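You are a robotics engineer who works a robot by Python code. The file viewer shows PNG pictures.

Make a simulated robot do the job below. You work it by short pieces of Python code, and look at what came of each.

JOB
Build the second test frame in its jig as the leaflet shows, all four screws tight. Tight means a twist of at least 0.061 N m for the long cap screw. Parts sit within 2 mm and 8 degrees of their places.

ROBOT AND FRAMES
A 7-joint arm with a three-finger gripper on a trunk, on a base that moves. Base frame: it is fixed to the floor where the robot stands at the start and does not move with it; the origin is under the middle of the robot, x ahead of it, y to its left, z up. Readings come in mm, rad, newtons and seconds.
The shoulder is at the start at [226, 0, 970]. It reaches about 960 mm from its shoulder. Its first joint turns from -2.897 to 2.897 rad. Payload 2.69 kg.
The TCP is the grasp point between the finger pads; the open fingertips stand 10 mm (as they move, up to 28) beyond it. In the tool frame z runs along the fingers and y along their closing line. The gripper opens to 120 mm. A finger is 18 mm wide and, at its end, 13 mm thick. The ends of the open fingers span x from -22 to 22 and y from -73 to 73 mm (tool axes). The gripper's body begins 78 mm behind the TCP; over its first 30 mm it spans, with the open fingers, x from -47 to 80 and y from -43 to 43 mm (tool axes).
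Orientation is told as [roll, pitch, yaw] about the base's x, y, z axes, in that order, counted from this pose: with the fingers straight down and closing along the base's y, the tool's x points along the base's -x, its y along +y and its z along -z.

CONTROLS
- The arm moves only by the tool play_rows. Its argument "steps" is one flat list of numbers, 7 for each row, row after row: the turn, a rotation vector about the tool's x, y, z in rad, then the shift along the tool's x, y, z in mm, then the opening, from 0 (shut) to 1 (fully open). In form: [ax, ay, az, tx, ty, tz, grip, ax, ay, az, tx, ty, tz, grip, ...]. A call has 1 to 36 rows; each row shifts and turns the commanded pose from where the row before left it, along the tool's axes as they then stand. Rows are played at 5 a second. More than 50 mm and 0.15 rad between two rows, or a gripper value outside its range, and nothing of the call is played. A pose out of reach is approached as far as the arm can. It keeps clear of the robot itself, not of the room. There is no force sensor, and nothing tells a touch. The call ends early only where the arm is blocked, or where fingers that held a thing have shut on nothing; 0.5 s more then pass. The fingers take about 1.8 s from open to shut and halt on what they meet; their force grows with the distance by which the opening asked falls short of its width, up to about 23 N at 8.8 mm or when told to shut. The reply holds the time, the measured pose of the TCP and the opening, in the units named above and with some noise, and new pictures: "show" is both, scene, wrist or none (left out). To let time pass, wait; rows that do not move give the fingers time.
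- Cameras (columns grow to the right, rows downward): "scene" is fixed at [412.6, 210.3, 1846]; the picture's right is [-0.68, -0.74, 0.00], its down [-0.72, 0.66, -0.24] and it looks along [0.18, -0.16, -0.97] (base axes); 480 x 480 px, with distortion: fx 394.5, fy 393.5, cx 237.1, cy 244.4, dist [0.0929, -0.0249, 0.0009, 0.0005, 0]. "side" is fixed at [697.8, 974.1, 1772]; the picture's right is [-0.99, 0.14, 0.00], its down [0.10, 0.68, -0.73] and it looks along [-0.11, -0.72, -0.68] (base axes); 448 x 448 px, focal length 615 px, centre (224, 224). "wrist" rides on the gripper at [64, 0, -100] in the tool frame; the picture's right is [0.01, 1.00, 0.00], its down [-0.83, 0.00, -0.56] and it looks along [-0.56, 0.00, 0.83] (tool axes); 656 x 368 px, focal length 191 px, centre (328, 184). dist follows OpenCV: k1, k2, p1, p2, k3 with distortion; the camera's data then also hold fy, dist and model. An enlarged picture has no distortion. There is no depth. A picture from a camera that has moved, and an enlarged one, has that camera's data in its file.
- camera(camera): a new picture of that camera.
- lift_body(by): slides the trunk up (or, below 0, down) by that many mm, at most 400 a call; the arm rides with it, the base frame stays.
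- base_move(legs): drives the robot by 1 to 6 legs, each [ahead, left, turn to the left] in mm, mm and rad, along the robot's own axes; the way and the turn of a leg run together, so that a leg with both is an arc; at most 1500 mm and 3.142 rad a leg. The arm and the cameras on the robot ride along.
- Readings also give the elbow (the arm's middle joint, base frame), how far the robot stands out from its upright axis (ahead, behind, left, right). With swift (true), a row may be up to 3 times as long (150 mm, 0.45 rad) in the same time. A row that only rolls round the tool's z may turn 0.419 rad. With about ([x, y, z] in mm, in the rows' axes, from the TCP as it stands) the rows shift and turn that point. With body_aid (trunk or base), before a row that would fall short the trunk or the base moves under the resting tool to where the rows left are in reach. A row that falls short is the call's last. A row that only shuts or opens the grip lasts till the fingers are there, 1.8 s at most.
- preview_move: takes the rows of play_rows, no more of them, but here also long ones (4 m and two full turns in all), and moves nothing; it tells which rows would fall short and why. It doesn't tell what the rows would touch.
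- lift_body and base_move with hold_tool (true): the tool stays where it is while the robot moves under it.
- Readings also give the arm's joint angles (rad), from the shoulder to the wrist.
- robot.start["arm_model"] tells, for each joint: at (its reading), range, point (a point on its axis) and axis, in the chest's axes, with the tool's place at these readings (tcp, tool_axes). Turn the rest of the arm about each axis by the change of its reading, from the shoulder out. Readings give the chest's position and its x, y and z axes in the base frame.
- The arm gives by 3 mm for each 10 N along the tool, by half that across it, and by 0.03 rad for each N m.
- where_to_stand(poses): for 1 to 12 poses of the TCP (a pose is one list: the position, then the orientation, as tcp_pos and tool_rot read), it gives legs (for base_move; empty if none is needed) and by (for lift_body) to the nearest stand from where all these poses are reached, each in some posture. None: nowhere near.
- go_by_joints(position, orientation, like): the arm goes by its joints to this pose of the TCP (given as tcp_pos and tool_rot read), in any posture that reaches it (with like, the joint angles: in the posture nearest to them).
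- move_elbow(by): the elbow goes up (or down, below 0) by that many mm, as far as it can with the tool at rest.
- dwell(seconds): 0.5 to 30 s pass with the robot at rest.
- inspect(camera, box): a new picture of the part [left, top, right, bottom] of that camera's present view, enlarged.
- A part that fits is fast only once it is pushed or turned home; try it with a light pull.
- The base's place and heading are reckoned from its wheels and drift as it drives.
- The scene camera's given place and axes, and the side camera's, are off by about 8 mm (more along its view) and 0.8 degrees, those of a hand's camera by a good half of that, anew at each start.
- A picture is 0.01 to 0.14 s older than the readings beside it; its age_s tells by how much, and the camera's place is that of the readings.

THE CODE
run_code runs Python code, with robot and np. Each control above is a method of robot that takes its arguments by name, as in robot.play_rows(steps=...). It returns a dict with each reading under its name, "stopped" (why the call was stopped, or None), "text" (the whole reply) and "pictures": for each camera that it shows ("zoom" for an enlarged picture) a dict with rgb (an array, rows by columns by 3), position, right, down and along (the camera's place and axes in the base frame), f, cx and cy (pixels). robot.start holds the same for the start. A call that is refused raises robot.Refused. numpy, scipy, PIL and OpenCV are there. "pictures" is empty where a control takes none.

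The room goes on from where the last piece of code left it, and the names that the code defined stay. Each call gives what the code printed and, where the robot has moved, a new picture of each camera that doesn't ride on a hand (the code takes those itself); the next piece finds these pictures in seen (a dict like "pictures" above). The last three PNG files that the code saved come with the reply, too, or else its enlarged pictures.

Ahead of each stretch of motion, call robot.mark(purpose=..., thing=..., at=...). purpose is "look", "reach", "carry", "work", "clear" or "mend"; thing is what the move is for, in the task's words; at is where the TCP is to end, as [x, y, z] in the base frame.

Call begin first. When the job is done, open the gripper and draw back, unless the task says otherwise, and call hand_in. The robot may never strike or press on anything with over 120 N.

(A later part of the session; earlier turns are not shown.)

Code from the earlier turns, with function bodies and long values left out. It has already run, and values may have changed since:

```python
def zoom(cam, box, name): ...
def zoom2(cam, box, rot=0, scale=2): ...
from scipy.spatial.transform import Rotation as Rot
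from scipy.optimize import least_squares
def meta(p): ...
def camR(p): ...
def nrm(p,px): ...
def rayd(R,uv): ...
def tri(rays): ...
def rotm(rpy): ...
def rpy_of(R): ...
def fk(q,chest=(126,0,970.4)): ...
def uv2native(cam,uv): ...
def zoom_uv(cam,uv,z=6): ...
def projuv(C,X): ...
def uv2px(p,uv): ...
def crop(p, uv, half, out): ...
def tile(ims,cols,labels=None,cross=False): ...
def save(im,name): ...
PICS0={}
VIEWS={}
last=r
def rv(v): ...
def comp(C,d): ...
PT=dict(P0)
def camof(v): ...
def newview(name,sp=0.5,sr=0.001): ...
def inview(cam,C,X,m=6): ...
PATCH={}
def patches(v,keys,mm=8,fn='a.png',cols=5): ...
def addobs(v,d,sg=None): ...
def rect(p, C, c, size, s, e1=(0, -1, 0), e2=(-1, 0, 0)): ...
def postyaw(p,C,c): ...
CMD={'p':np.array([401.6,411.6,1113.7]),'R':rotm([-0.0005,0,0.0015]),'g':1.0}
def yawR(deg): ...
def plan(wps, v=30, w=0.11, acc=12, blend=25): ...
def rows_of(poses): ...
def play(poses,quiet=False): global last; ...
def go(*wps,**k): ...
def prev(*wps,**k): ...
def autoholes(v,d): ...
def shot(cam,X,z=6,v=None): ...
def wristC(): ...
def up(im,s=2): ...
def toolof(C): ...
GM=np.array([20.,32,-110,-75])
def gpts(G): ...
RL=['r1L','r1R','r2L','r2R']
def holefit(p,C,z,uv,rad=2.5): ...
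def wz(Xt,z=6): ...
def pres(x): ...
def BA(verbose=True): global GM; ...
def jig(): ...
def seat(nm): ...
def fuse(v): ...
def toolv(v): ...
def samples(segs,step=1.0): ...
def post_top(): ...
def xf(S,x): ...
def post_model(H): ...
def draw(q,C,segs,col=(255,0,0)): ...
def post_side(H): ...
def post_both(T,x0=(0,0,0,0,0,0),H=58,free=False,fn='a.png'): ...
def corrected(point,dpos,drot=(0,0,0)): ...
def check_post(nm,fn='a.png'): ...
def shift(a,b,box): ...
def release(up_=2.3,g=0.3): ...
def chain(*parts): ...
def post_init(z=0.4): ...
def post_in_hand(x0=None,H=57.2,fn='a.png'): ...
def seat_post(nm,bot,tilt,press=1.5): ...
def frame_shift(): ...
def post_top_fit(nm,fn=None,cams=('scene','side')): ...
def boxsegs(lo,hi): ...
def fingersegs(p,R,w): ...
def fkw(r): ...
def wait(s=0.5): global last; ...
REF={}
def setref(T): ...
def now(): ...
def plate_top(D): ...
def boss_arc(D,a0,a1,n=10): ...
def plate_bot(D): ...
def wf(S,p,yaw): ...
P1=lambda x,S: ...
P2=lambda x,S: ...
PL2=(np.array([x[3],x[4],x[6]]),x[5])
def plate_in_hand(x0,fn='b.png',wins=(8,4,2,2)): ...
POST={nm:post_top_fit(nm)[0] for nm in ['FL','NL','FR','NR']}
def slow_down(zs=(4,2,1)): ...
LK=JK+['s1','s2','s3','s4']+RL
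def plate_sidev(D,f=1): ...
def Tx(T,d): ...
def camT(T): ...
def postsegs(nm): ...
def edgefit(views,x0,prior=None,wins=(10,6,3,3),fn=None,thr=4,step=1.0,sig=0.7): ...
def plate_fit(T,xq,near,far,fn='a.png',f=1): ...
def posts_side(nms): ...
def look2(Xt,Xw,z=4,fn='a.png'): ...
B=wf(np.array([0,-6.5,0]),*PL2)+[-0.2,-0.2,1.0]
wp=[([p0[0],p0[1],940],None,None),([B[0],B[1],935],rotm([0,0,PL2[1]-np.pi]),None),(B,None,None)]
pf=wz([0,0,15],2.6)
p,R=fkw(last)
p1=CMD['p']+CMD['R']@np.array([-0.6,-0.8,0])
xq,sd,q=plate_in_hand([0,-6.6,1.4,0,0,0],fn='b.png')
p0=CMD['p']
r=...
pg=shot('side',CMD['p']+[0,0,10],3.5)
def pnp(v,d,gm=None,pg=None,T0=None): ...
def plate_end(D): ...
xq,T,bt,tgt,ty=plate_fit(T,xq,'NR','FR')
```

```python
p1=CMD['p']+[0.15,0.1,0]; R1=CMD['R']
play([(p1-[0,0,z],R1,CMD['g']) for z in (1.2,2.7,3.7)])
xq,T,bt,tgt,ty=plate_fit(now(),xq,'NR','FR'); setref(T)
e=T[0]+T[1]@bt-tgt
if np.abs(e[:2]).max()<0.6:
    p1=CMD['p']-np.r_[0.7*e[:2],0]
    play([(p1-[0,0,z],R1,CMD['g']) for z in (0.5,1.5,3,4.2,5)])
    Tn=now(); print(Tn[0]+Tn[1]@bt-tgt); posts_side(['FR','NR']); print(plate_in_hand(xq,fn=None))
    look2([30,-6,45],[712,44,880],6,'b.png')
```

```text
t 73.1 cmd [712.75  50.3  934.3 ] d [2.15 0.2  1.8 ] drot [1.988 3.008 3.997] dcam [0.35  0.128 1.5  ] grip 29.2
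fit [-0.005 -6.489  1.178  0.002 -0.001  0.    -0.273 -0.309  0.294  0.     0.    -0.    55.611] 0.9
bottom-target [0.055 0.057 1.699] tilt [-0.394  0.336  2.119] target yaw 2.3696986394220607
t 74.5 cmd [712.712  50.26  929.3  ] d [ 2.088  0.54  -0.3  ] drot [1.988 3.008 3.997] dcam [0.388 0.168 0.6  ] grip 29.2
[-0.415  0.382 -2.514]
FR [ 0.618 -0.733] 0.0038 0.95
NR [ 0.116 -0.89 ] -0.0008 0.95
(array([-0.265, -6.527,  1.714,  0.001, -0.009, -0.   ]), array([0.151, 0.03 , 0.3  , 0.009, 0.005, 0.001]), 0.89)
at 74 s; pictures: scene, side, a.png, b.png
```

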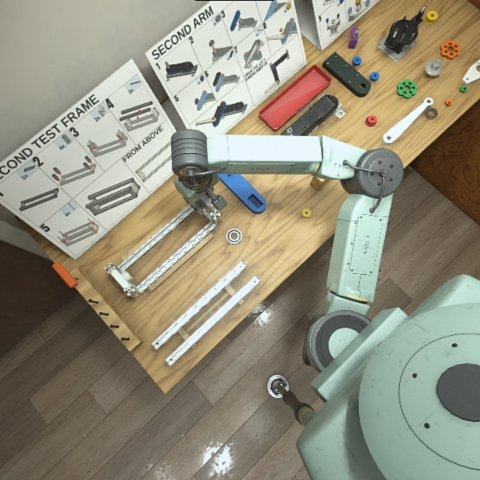

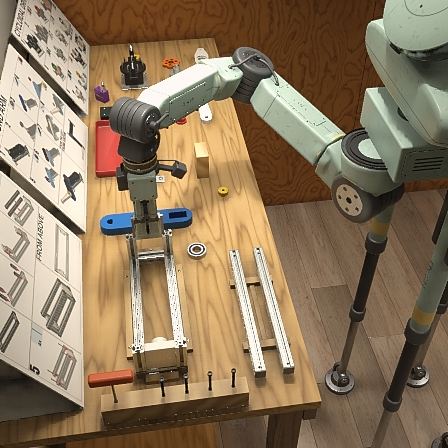

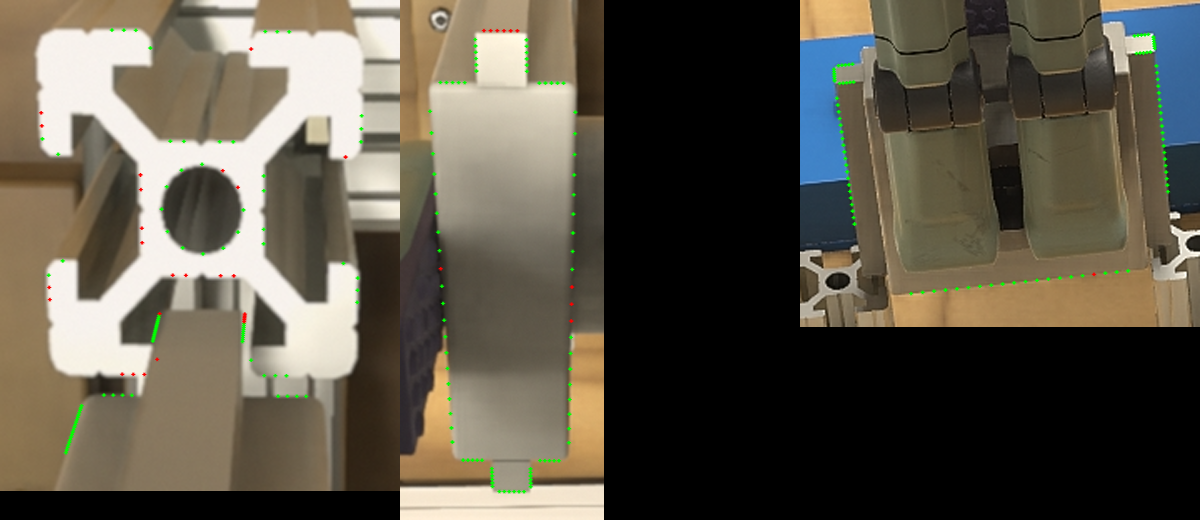

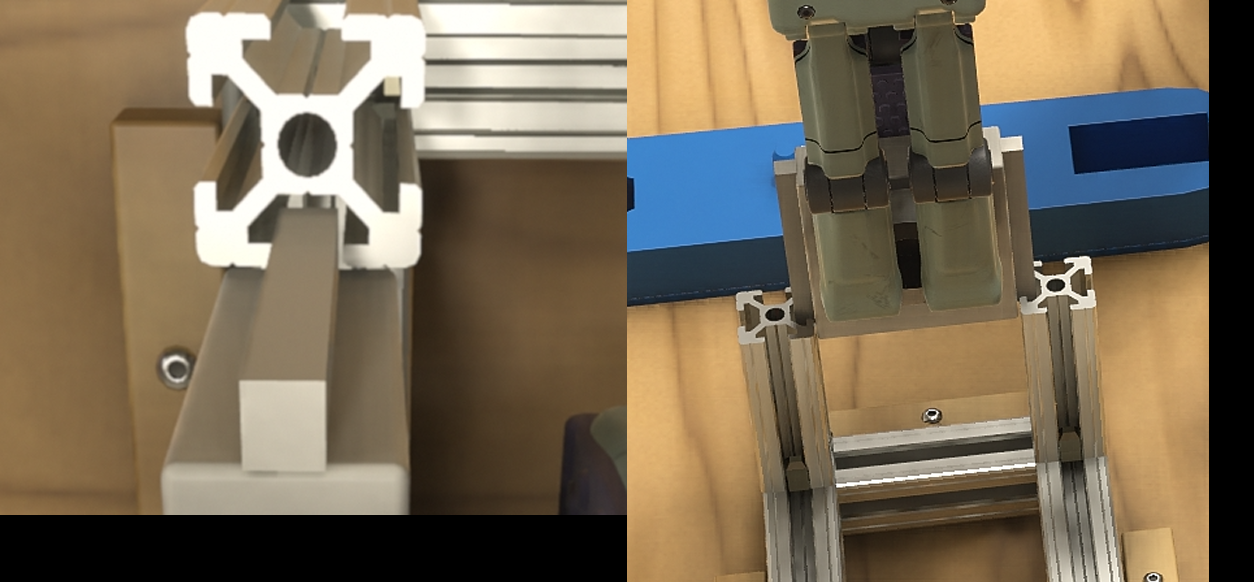

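```python
p1=CMD['p']+[0.1,0,0]
play([(p1-[0,0,z],R1,CMD['g']) for z in (1.5,4,6)])
Tn=now(); e=Tn[0]+Tn[1]@bt-tgt; print(e)
assert e[2]<-7
r=go((CMD['p']+[-0.1,0.6,-44],None,None),v=8,acc=3)
Tn=now(); print(Tn[0]+Tn[1]@bt-tgt); posts_side(['FR','NR'])
def frame_now(fn=None):
    ims=[];out={}
    for nm,key,X in [('capF','jL',[757,336.5,803]),('capN','jL',[667,336.5,803]),('inF','jR',[738,58,803]),('inN','jR',[687,58,803])]:
        C=camof('side'); uv=projuv(C,X); a=crop(PICS0['side',key],uv,24,192); b=crop(shot('side',X),uv,24,192)
        s,v=shift(a,b,(40,40,152,152)); 
        def back(uv): d=rayd(C[1],uv); return C[0]+d*(X[2]-C[0][2])/d[2]
        out[nm]=(back(uv+s/a['f'])-back(uv))[:2]; print(nm,out[nm],round(v,3)); ims+=[a['rgb'],b['rgb']]
    if fn: save(tile(ims,4),fn)
    return out
frame_now('b.png')
look2([25,-6,0],[712,44,860])
```

```text
t 75.3 cmd [712.812  50.26  923.3  ] d [0.388 1.14  0.4  ] drot [1.988 3.008 3.997] dcam [ 0.488 -0.632 -0.4  ] grip 29.2
[-0.023 -0.51  -9.477]
t 77.4 cmd [712.712  50.86  879.3  ] d [ 0.588  0.14  -2.3  ] drot [1.988 3.008 3.997] dcam [-0.712  0.768 -2.2  ] grip 29.2
[ -0.398   0.769 -55.3  ]
FR [0.421 0.005] -0.0085 1.0
NR [ 0.234 -0.08 ] 0.0194 1.0
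capF [-0.623 -0.711] 0.797
capN [-0.63  -0.308] 0.994
inF [-0.94   5.916] 0.927
inN [0.142 0.635] 0.958
at 77 s; pictures: scene, side, b.png, a.png
```

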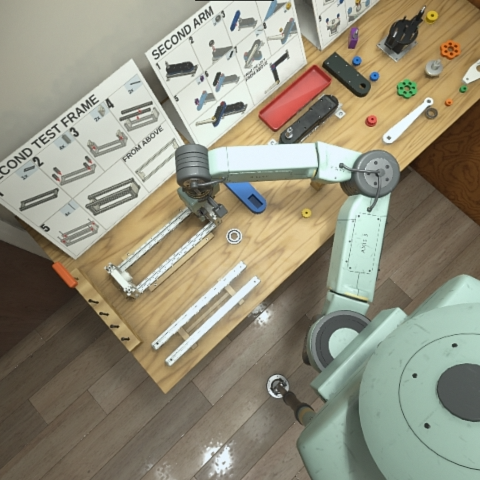

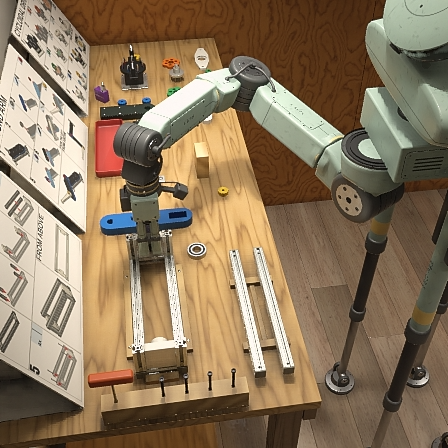

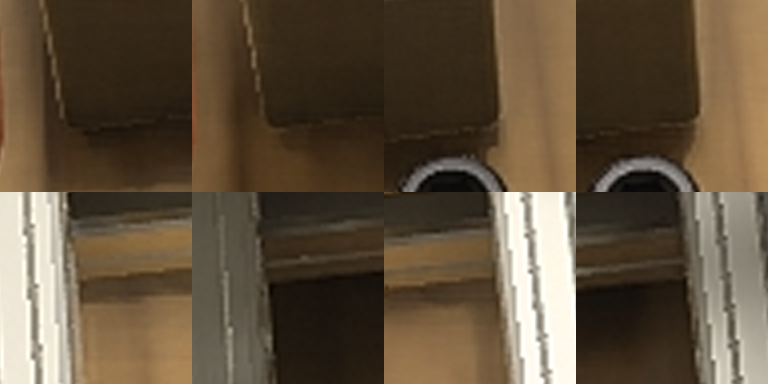

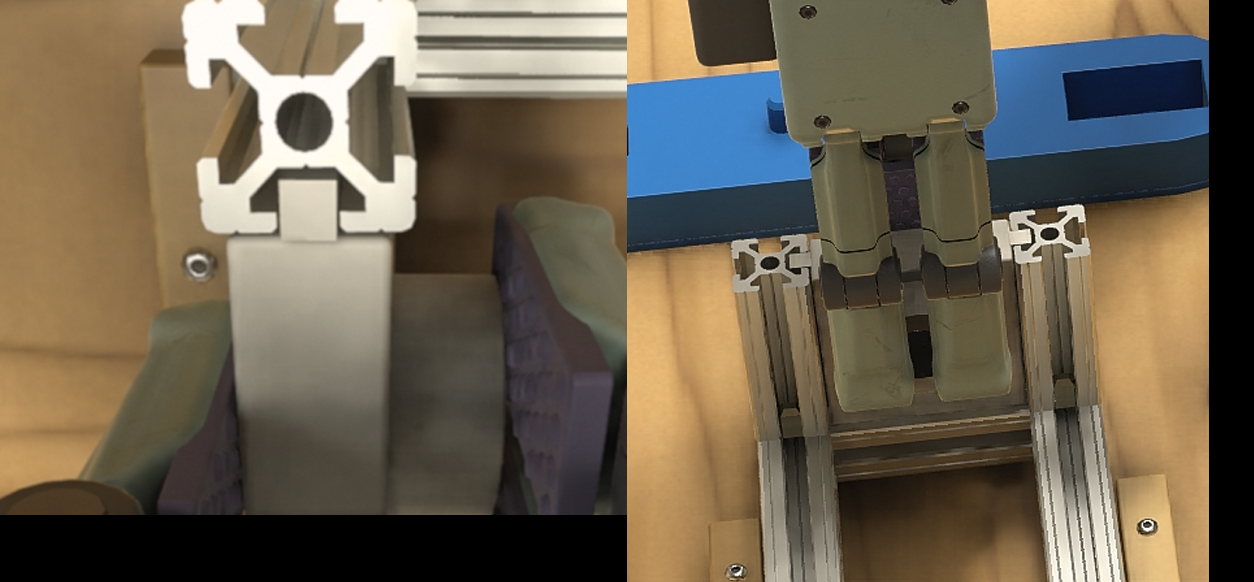

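```python
p1=CMD['p']+[0,-0.2,0]
play([(p1-[0,0,z],R1,CMD['g']) for z in (1.5,3.5,5)])
Tn=now(); print(Tn[0]+Tn[1]@bt-tgt); posts_side(['FR','NR']); print(last['text'])
look2([25,-6,0],[712,44,860])
ims=[]
for k in RL:
    p=shot('side',PT[k]); ims.append(crop(p,projuv(p['C'],PT[k]+[0,8,-8]),70,420)['rgb'])
save(tile(ims,2,RL),'b.png'); print([PT[k] for k in RL])
```

```text
t 78.3 cmd [712.712  50.66  874.3  ] d [0.888 0.44  1.   ] drot [1.996 1.008 3.999] dcam [-0.612  1.568  3.3  ] grip 29.2
[  0.075   1.051 -56.273]
FR [ 0.419 -0.001] -0.0068 1.0
NR [ 0.244 -0.09 ] 0.0194 1.0
t: 78.3
tcp_pos: [713.6, 51.1, 875.3]
tool_rot: [0.002, 0.001, 0.006]
grip_width: 29.2
joint angles: [1.047, 1.812, -1.361, 1.922, -1.271, 1.677, -2.227]
elbow: [468.9, -212.4, 1062.0]
joints allow a turn about the tool's z of: [5.236, -0.698]
trunk travel left (down, up): [-547.0, 66.0]
robot x, y, heading: [41.1, 71.8, 0.003]
stands out: [724.0, 306.0, 306.0, 354.0]
chest position: [164.7, 71.7, 969.8]
chest axes: [[1.0, 0.0021, 0.0005], [-0.0021, 1.0, 0.0], [-0.0005, 0.0, 1.0]]
[array([538.474, 362.87 , 827.358]), array([538.101,  82.858, 827.377]), array([486.396, 362.984, 827.394]), array([486.188,  82.972, 827.388])]
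at 78 s; pictures: scene, side, a.png, b.png
```

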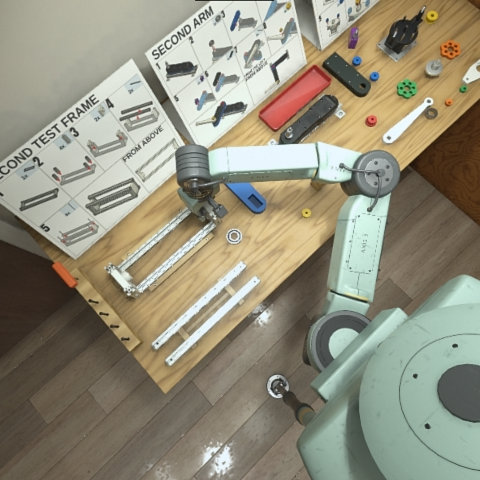

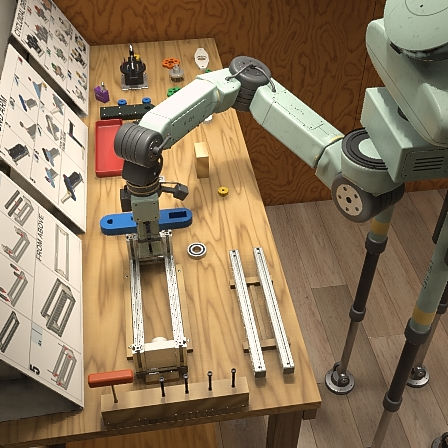

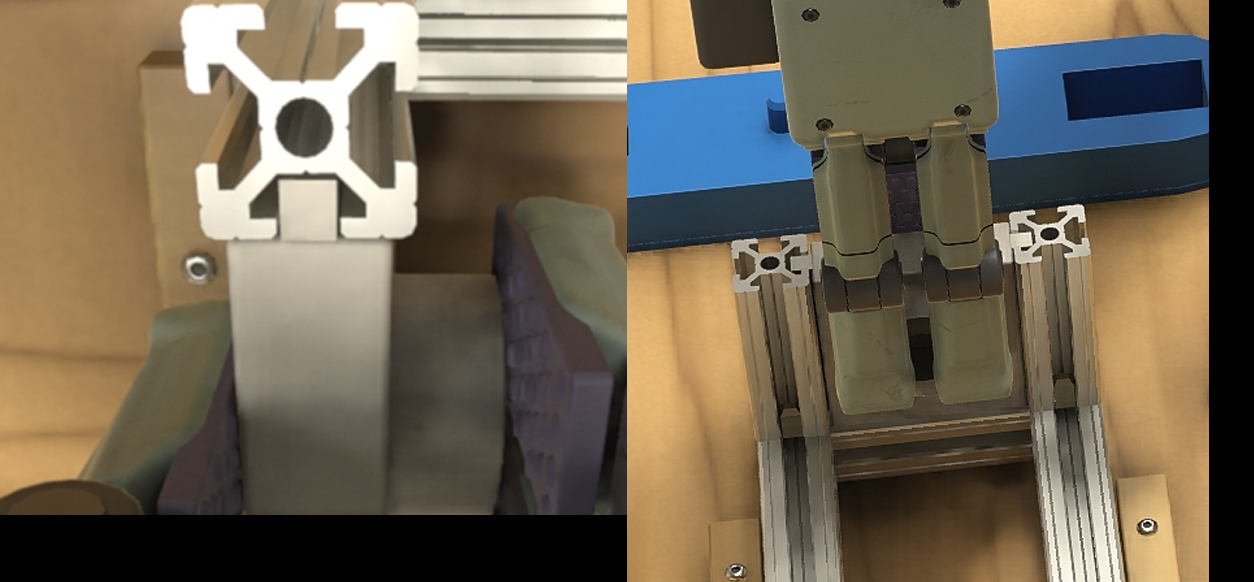

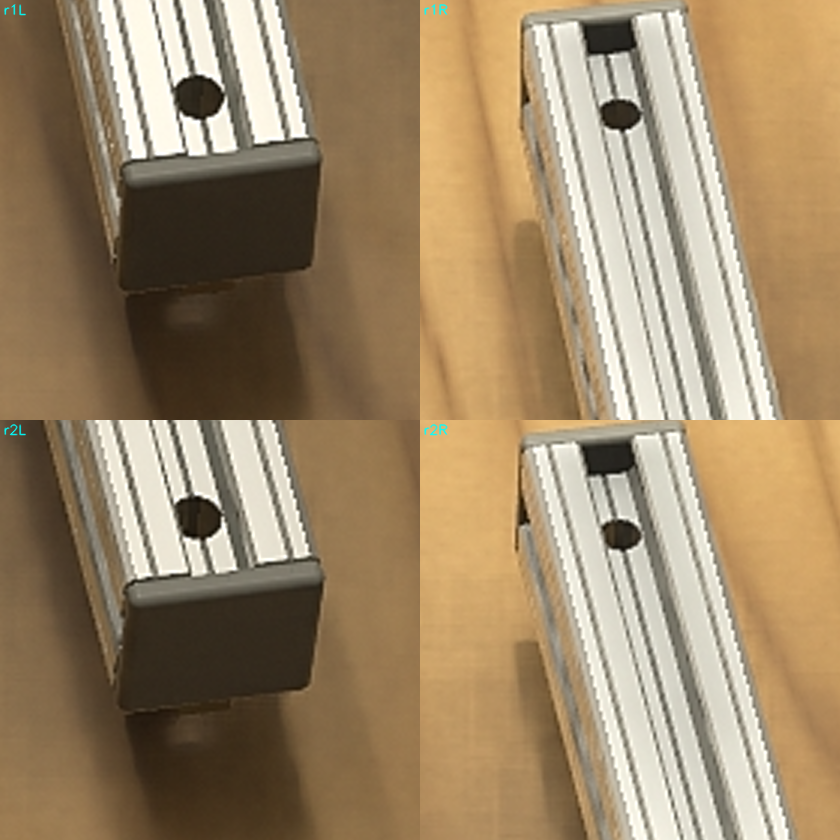

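```python
robot.mark(purpose='clear',thing='second end plate',at=[712.7,50.7,875])
play([(CMD['p'],CMD['R'],0.35)],quiet=True)
RC1=(PT['r1L']+PT['r1R'])/2+[0,0,6.1]; RC2=(PT['r2L']+PT['r2R'])/2+[0,0,6.1]
B=RC1+[-0.3,0,40]; p0=CMD['p']
wp=[([p0[0],p0[1],938],None,None),([660,95,930],yawR(-28),None),([B[0],B[1],900],yawR(-90.15),0.29),(B,None,None)]
prev(*wp,v=34,w=0.13,acc=9,blend=22)
robot.mark(purpose='reach',thing='first top rail',at=(RC1+[0,0,10]).tolist())
r=go(*wp,v=34,w=0.13,acc=9,blend=22); print(r['joint angles'],r['elbow'])
print(now()[0]-RC1,1e3*rpy_of(now()[1]))
pw=newview('w15'); fuse('w15'); save(up(pw['rgb'],1.5),'a.png'); print(patches('w15',LK,cols=6,fn='b.png'))
for nm in ['FL','NL','FR','NR']:
    x,q=post_top_fit(nm); print(nm,x,x[:3]-seat(nm),q)
    if q>0.9: POST[nm]=x
```

```text
18 every row is in reach
t 83.3 cmd [537.988 222.864 873.468] d [-1.388  0.136  0.532] drot [-2.995  2.007  0.411] dcam [-2.555  2.136  1.232] grip 36.2
[0.759, 1.888, -1.236, 2.353, -1.112, 1.578, 0.08] [533.0, -137.7, 1093.2]
[-2.037  0.249 40.553] [   -1.823    -4.545 -1572.025]
['jFR', 'jNR', 'jNL', 'jR', 'r1R', 'r2R']
FL [749.254 324.758 876.621   0.014] [-0.557  0.305 47.201] 0.99
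NL [674.699 324.413 876.587   0.   ] [-0.762 -0.164 47.153] 0.99
FR [750.142  44.502 876.529  -0.011] [ 0.452  0.005 47.099] 1.0
NR [675.536  44.321 876.514   0.021] [ 0.24  -0.097 47.09 ] 1.0
at 83 s; pictures: scene, side, a.png, b.png
```

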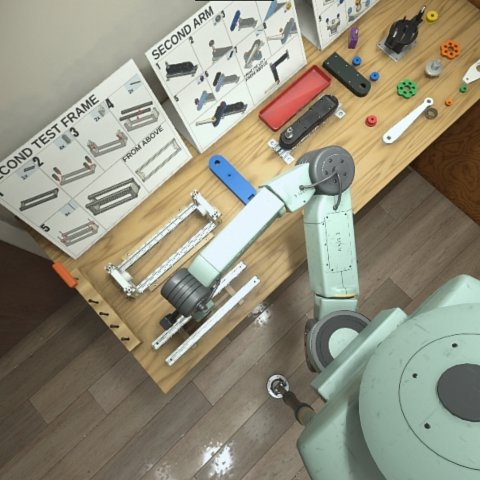

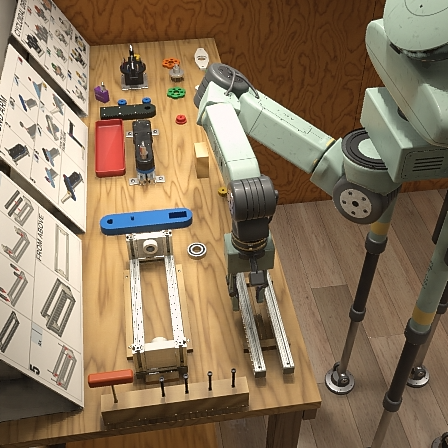

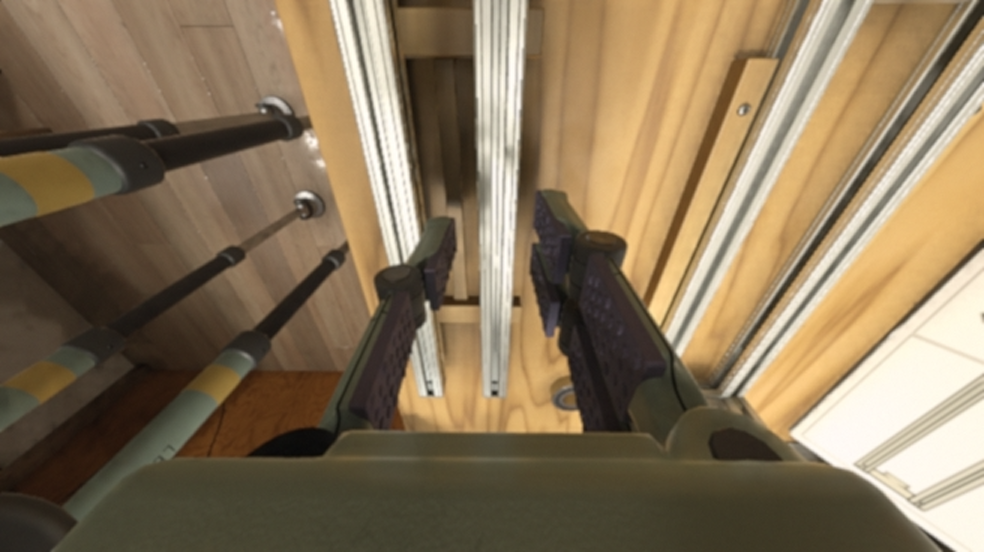

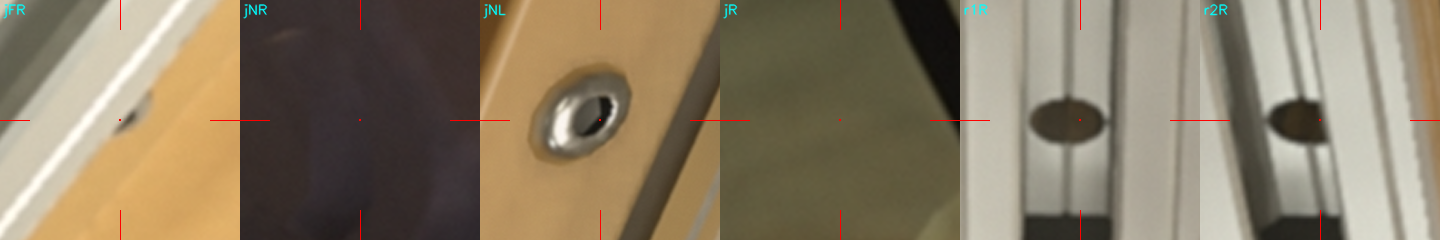

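```python
T=pnp('w15',dict(jNL=(112,116),r1R=(107,121.5))); setref(T)
r=go((CMD['p']+np.r_[(RC1-T[0])[:2]*0.7,-30.3],None,0.25),v=14,acc=4)
def circ(c,r,n=12,a0=0,a1=360):
    A=np.radians(np.linspace(a0,a1,n,endpoint=False))
    return np.array([[[c[0]+r*np.cos(a+e),c[1]+r*np.sin(a+e),c[2]] for e in (-.08,.08)] for a in A])
def rail_lines(x0,x1): return np.array([[[x0,s*3.1,0],[x1,s*3.1,0]] for s in (-1,1)],float)
def rail_cap(): return np.array([[[152,-8,19.7],[152,8,19.7]],[[151.5,10,3],[151.5,10,17]],[[151.5,-10,3],[151.5,-10,17]],[[150,-9,0],[150,-4,0]],[[150,4,0],[150,9,0]]],float)
def rail_fit(T,x0,fn='a.png',extra=(),sp=0.4):
    pa=wz([45,0,10],6); pb=wz([-110,0,10],6); ps=shot('side',T[0]+T[1]@[135,0,15])
    W=lambda x,S: Tx(T,x[6:])[0]+xf(S,x)@Tx(T,x[6:])[1].T
    vs=[(pa,lambda x:(pa['Ct'],xf(rail_lines(28,62),x))),(pb,lambda x:(pb['Ct'],xf(np.r_[rail_lines(-145,-70),circ([-140,0,6.1],2.75)],x))),
        (ps,lambda x:(ps['C'],W(x,np.r_[circ([140,0,6.1],2.75),rail_cap()])))]+[(p,lambda x,f=f:f(x,Tx(T,x[6:]))) for p,f in extra]
    x,sd,q=edgefit(vs,np.r_[x0[:6],np.zeros(6)],prior=lambda x:np.r_[x[3]/0.005,(x[2]-x0[2])/0.5,x[6:9]/sp,x[9:12]/0.0007],fn=fn,wins=(8,4,2,2),step=1)
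    print('rail',x[:3],1e3*x[3:6],'hand',x[6:9],1e3*x[9:],q)
    return x[:6],Tx(T,x[6:])
T=now(); xr=np.r_[(RC1-T[0])@T[1],Rot.from_matrix(T[1].T@yawR(-90.07)).as_rotvec()]; print(xr)
xr,T=rail_fit(T,xr)
```

```text
pnp [-1.301  0.684  0.756] [-3.392  2.177  0.486] max res 1.33
t 84.5 cmd [539.108 222.386 843.168] d [1.592 0.014 1.232] drot [-2.995  2.007  0.411] dcam [-0.876  2.115  0.232] grip 31.2
[-0.174 -1.205 10.548 -0.002  0.001 -0.003]
rail [-0.296 -1.022 10.828] [-0.136  1.701 -5.216] hand [ 0.129  0.214 -0.089] [ 0.134 -0.002 -0.067] 0.81
at 85 s; pictures: scene, side, a.png
```

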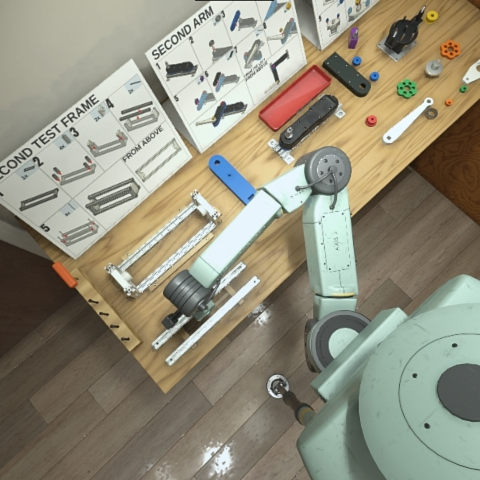

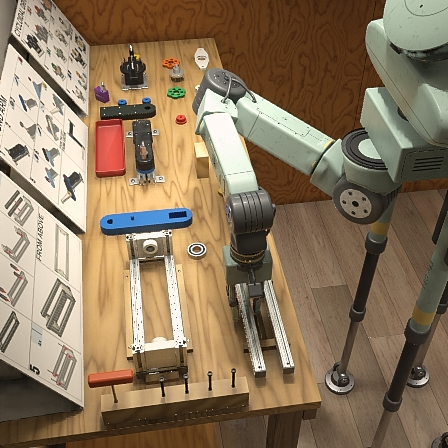

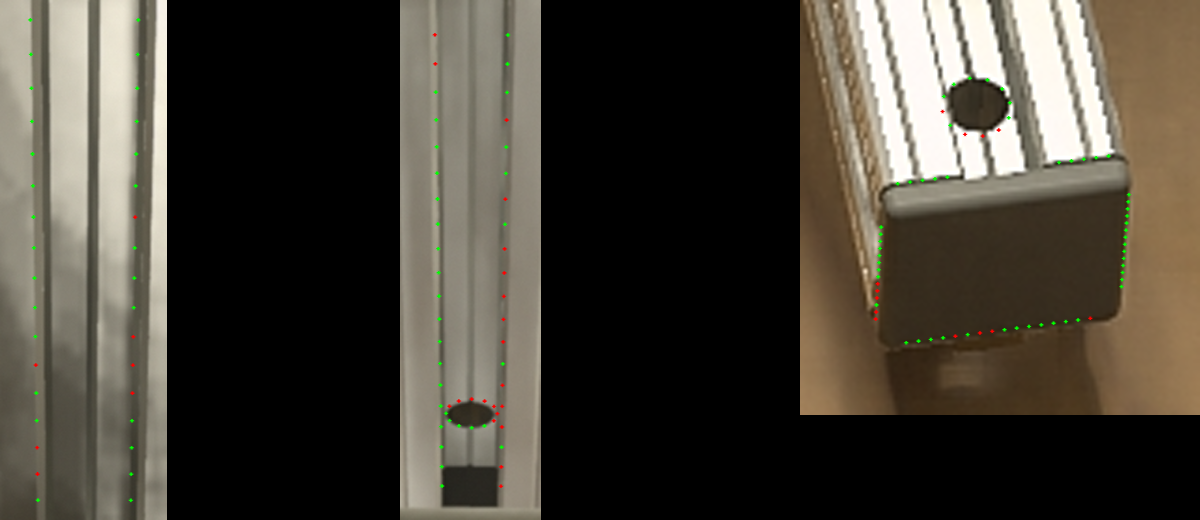

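```python
def rail_fit(T,x0,fn='a.png',extra=(),sp=0.4):
    pa=wz([45,0,10],6); pb=wz([-110,0,10],6); ps=shot('side',T[0]+T[1]@[135,0,15])
    W=lambda x,S: Tx(T,x[6:])[0]+xf(S,x)@Tx(T,x[6:])[1].T
    vs=[(pa,lambda x:(pa['Ct'],xf(rail_lines(35,55),x))),(pb,lambda x:(pb['Ct'],xf(np.r_[rail_lines(-145,-70),circ([-140,0,6.1],2.58,24)],x))),
        (ps,lambda x:(ps['C'],W(x,np.r_[circ([140,0,6.1],2.58,24),rail_cap()])))]+[(p,lambda x,f=f:f(x,Tx(T,x[6:]))) for p,f in extra]
    x,sd,q=edgefit(vs,np.r_[x0[:6],np.zeros(6)],prior=lambda x:np.r_[x[3]/0.005,(x[2]-x0[2])/0.5,x[6:9]/sp,x[9:12]/0.0007],fn=fn,wins=(8,4,2,2),step=1)
    print('rail',x[:3],1e3*x[3:6],'hand',x[6:9],1e3*x[9:],q)
    return x[:6],Tx(T,x[6:])
p1=CMD['p']+CMD['R']@np.array([-0.2,-0.7,1.0]); R1=CMD['R']@rv([0,0,-0.003])
r=play([(p1,R1,0.22),(p1,R1,0.06)])
xr,T=rail_fit(now(),np.r_[0,0,9.9,0,0,0],fn=None)
assert 18<r['grip_width']<21.5
TG=(POST['FL'][:3]+POST['FR'][:3])/2; dd=POST['FL']-POST['FR']; yw=np.arctan2(-dd[0],dd[1]); print(TG,yw)
robot.mark(purpose='carry',thing='first top rail',at=[TG[0],TG[1],906.5])
p0=CMD['p']; Rg=rotm([0,0,-np.pi/2+yw-0.001])
r=play(chain(lambda:plan([([p0[0],p0[1],945],None,None),([TG[0]-0.3,TG[1],948],Rg,None),([TG[0]-0.3,TG[1],928],None,None)],v=28,acc=7),slow_down)); print(r['joint angles'])
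pw=newview('w16'); fuse('w16'); save(up(pw['rgb'],1.5),'a.png'); print(patches('w16',LK,cols=6,fn='b.png'))
ps=shot('side',POST['FL'][:3]); pc=shot('scene',POST['FL'][:3]); pd=shot('scene',POST['FR'][:3])
save(tile([crop(p,projuv(p['C'],POST[nm][:3]+[0,0,15]),70,420)['rgb'] for p,nm in ((ps,'FL'),(pc,'FL'),(pd,'FR'))],3),'c.png')
```

```text
t 85.4 cmd [538.408 222.187 842.168] d [1.392 1.313 0.032] drot [-2.998  2.003 -2.589] dcam [0.217 2.313 0.932] grip 19.9
rail [-0.239  0.317  9.864] [-1.863  1.165  1.541] hand [-0.442  0.312 -0.06 ] [0.07  0.016 0.215] 0.89
[749.698 184.63  876.575] 0.003171112503943705
t 89.4 cmd [749.398 184.63  921.   ] d [ 0.202  0.47  -0.6  ] drot [0.982 4.004 4.627] dcam [-0.159  0.17   1.4  ] grip 19.9
[0.661, 1.852, -1.333, 1.684, -1.257, 1.765, -0.489]
['jFL', 'jFR', 'jNR', 'jNL', 'jR', 'r1R', 'r2R']
at 89 s; pictures: scene, side, a.png, b.png, c.png
```

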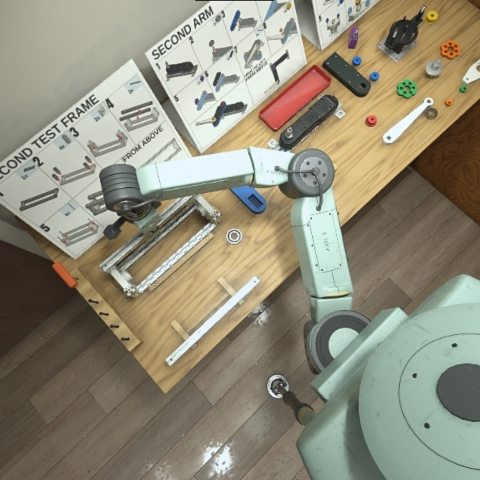

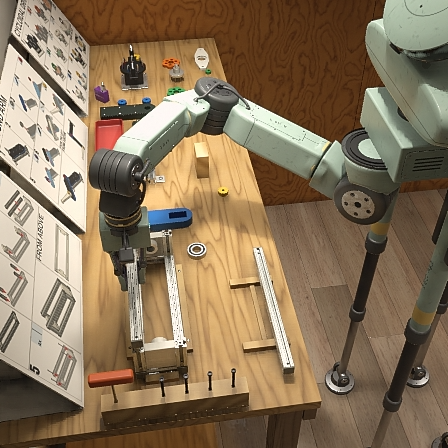

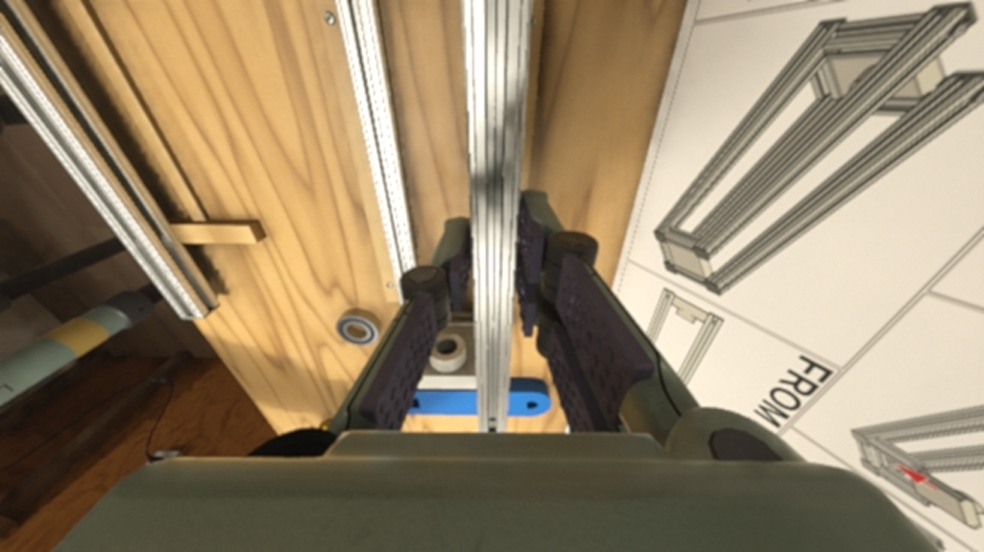

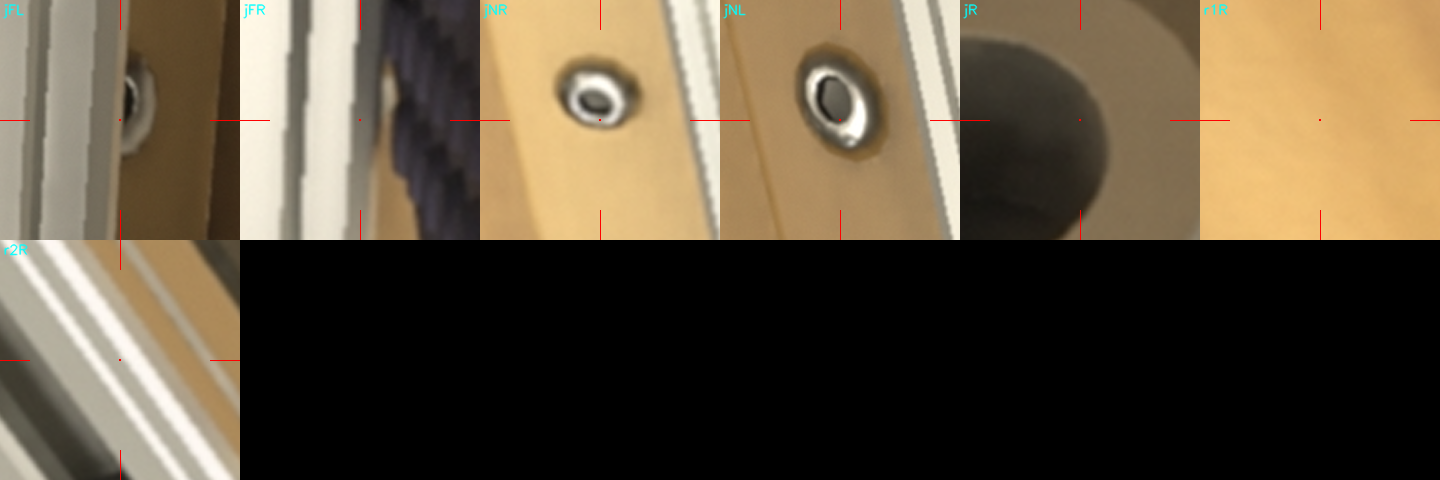

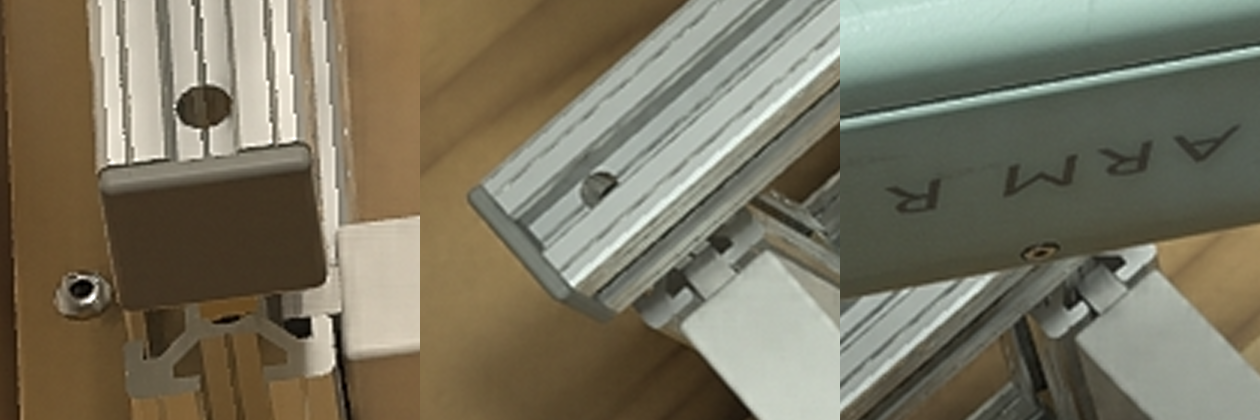

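```python
T=pnp('w16',dict(jNR=(115,101),jNL=(114,99)),T0=now()); 
def rail_check(T,xr,L,R_,fn='a.png',sp=0.25):
    pc=shot('scene',POST[L][:3]+[0,0,20])
    S=np.r_[np.array([[[150,-9,0],[150,-4,0]],[[150,4,0],[150,9,0]],[[152,-8,0.5],[152,8,0.5]]]),rail_lines(120,148)]
    xr,T=rail_fit(T,xr,fn,extra=[(pc,lambda x,T:(pc['C'],T[0]+xf(S,x)@T[1].T))],sp=sp)
    E=T[0]+xf(np.array([[140,0,30],[-140,0,30.]]),xr)@T[1].T
    eL,eR=E[0]-POST[L][:3],E[1]-POST[R_][:3]; print('peg tips - post tops: L',eL,'R',eR)
    setref(T); return xr,T,eL,eR
xr,T,eL,eR=rail_check(T,xr,'FL','FR'); print(REF['dp'])
```

```text
pnp [ 0.106 -0.906  1.258] [3.029 2.237 3.83 ] max res 1.19
rail [0.62  0.338 9.405] [9.71  0.905 0.947] hand [-0.474  0.045  0.113] [0.139 0.236 0.838] 0.8
peg tips - post tops: L [-1.102 -0.219  6.919] R [-0.344  0.043  5.869]
[-1.863  0.154  0.123]
at 89 s; pictures: a.png
```

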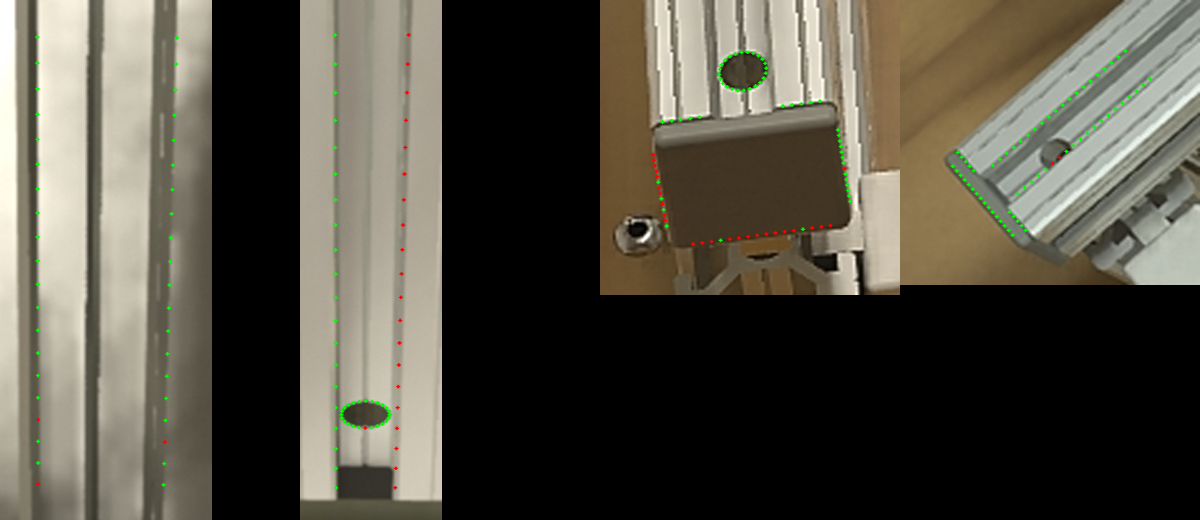

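```python
def groove(x0,x1): return np.array([[[x0,s*0.3,6.1],[x1,s*0.3,6.1]] for s in (-1,1)],float)
def rail_cap(): return np.array([[[151.5,10,3],[151.5,10,17]],[[151.5,-10,3],[151.5,-10,17]],[[150,-9,0],[150,-4,0]],[[150,4,0],[150,9,0]]],float)
def rail_fit(T,x0,fn='a.png',extra=(),sp=0.4,held=True):
    pa=wz([45,0,10],6); pb=wz([-110,0,10],6); ps=shot('side',T[0]+T[1]@[135,0,15])
    W=lambda x,S: Tx(T,x[6:])[0]+xf(S,x)@Tx(T,x[6:])[1].T
    vs=[(pa,lambda x:(pa['Ct'],xf(groove(35,55),x))),(pb,lambda x:(pb['Ct'],xf(np.r_[groove(-135,-70),circ([-140,0,6.1],2.58,24)],x))),
        (ps,lambda x:(ps['C'],W(x,np.r_[circ([140,0,6.1],2.58,24),rail_cap()])))]+[(p,lambda x,f=f:f(x,Tx(T,x[6:]))) for p,f in extra]
    x,sd,q=edgefit(vs,np.r_[x0[:6],np.zeros(6)],prior=lambda x:np.r_[x[3]/0.003,(x[2]-x0[2])/0.5,x[6:9]/sp,x[9:12]/0.0007],fn=fn,wins=(6,4,2,2),step=1)
    print('rail',x[:3],1e3*x[3:6],'hand',x[6:9],1e3*x[9:],q)
    return x[:6],Tx(T,x[6:])
T=pnp('w16',dict(jNR=(115,101),jNL=(114,99)),T0=now()); xr[1]=-0.05; xr[3]=0; xr[5]=-0.001
xr,T,eL,eR=rail_check(T,xr,'FL','FR')
def rail_step(T,eL,eR,dz,k=1.0):
    e=(eL+eR)/2; d=(eL-eR)/280
    p1,R1=corrected(T[0]-[0,0,40],np.r_[-k*e[:2],0],k*np.array([-d[2],0,d[0]]))
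    return play([(p1-[0,0,z],R1,CMD['g']) for z in dz])
h=(eL[2]+eR[2])/2-1.2
rail_step(T,eL,eR,np.array([0.2,0.55,0.85,1])*h)
pw=newview('w17'); fuse('w17'); print(patches('w17',['jNR','jNL'],fn='b.png'))
```

```text
pnp [ 0.036 -0.893  1.152] [2.891 2.217 4.064] max res 0.67
rail [0.628 0.008 9.236] [ 3.835  2.058 -1.396] hand [0.082 0.027 0.018] [-0.069  0.198  0.193] 0.95
peg tips - post tops: L [-1.038 -0.199  7.001] R [0.261 0.066 5.723]
t 90.4 cmd [749.791 184.875 915.834] d [ 1.609 -0.675 -0.334] drot [ 2.561 -3.004  1.272] dcam [ 0.15  -0.73  -0.141] grip 19.9
['jNR', 'jNL']
at 90 s; pictures: scene, side, a.png, b.png
```

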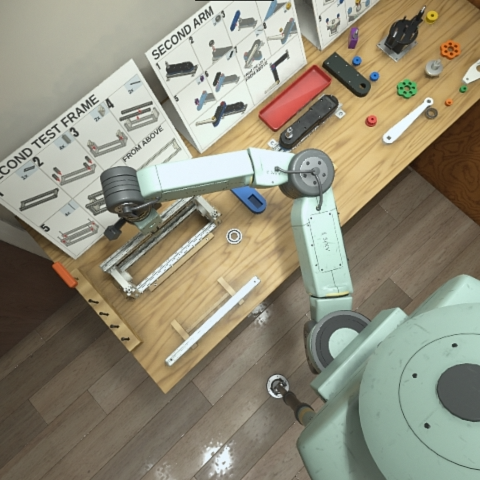

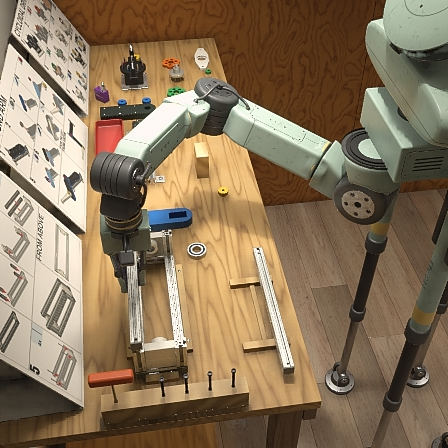

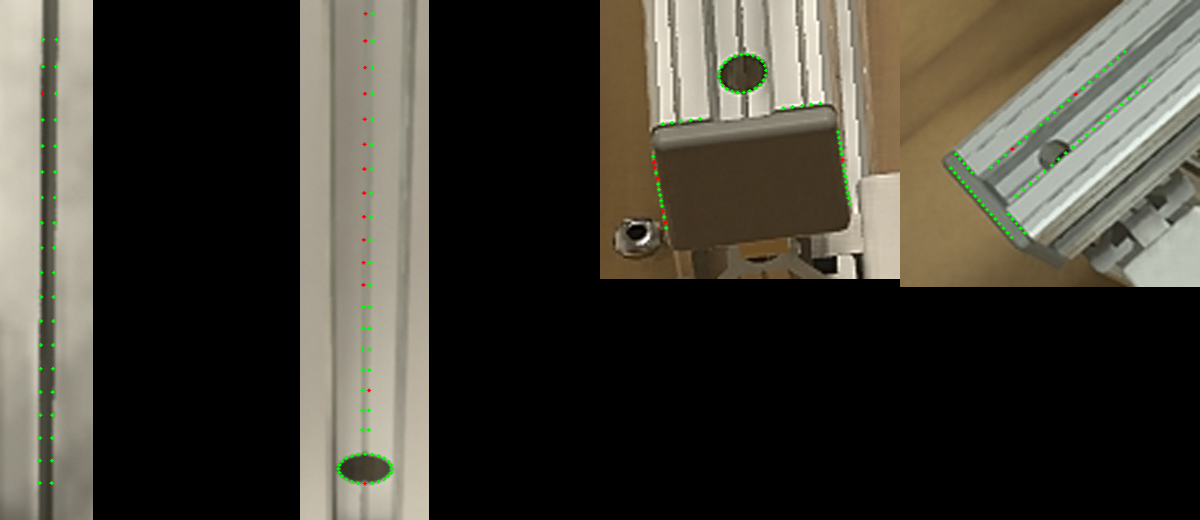

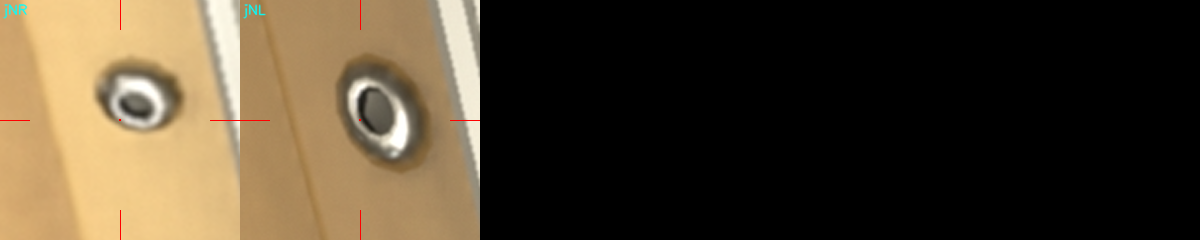

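```python
T=pnp('w17',dict(jNR=(135,104),jNL=(135,110)),T0=now())
xr,T,eL,eR=rail_check(T,xr,'FL','FR',fn=None)
if max(np.abs(eL[:2]).max(),np.abs(eR[:2]).max())<1.0:
    rail_step(T,eL,eR,[0.5,2,4,6,7],k=0.7)
    xr2,T,eL,eR=rail_check(now(),xr,'FL','FR',sp=0.5)
```

```text
pnp [ 0.096 -1.482  0.739] [ 3.62  -3.218 -0.863] max res 0.96
rail [ 0.843 -0.     9.23 ] [ 2.803  1.233 -1.249] hand [-0.015  0.012 -0.004] [-0.103  0.156  0.312] 0.95
peg tips - post tops: L [ 0.905 -0.513  0.742] R [-0.481 -0.26   0.782]
t 91.8 cmd [749.637 185.141 908.834] d [0.163 0.359 0.266] drot [ 2.468 -3.    -2.193] dcam [0.227 0.113 0.453] grip 19.9
rail [1.863 0.01  8.631] [ 3.973  1.439 -1.306] hand [-0.706  0.246  0.239] [-0.008  0.237  0.495] 0.92
peg tips - post tops: L [ 0.766 -0.027 -6.579] R [-1.155  0.227 -5.531]
at 92 s; pictures: scene, side, a.png
```

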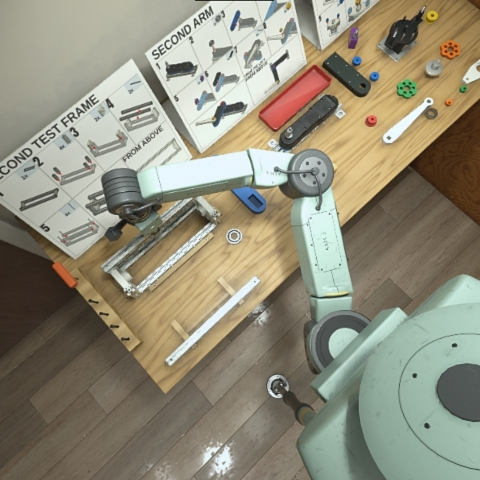

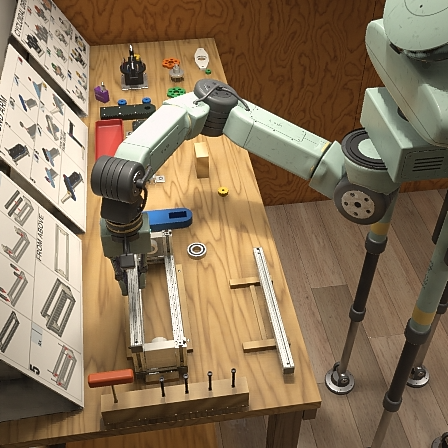

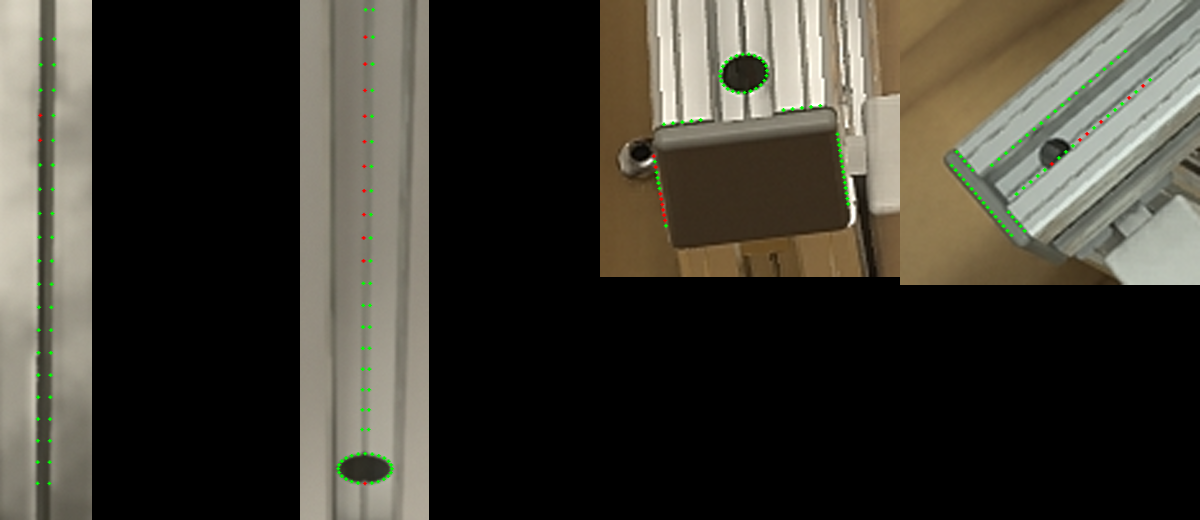

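```python
pw=newview('w18'); fuse('w18'); print(patches('w18',['jNR','jNL'],fn='b.png'))
def ends(L,R_,fn='c.png'):
    ps=shot('side',POST[L][:3]); pc=shot('scene',POST[L][:3]); pd=shot('scene',POST[R_][:3])
    save(tile([crop(p,projuv(p['C'],POST[nm][:3]+[0,0,5]),60,420)['rgb'] for p,nm in ((ps,L),(pc,L),(pd,R_))],3),fn)
ends('FL','FR')
def track(v0,d0,v1):
    out={}
    for k,px in d0.items():
        x,y=int(px[0]),int(px[1]); s,c=shift(PATCH[v0,k],PATCH[v1,k],(x-45,y-45,x+45,y+45)); out[k]=np.array(px)+s; print(k,out[k],round(c,3))
    return out
T=pnp('w18',track('w17',dict(jNR=(135,104),jNL=(135,110)),'w18'),T0=now())
xr2,T,eL,eR=rail_check(T,xr,'FL','FR',fn=None)
```

```text
['jNR', 'jNL']
jNR [119.083 106.038] 0.987
jNL [113.199  98.43 ] 0.992
pnp [ 0.11  -0.969  0.51 ] [ 0.839 -3.841 -4.809] max res 1.93
rail [1.23  0.006 8.621] [ 3.27   3.985 -1.327] hand [-0.157  0.058  0.066] [-0.009  0.195  0.446] 0.91
peg tips - post tops: L [ 0.676  0.683 -5.788] R [-0.785  0.933 -5.793]
at 92 s; pictures: b.png, c.png
```

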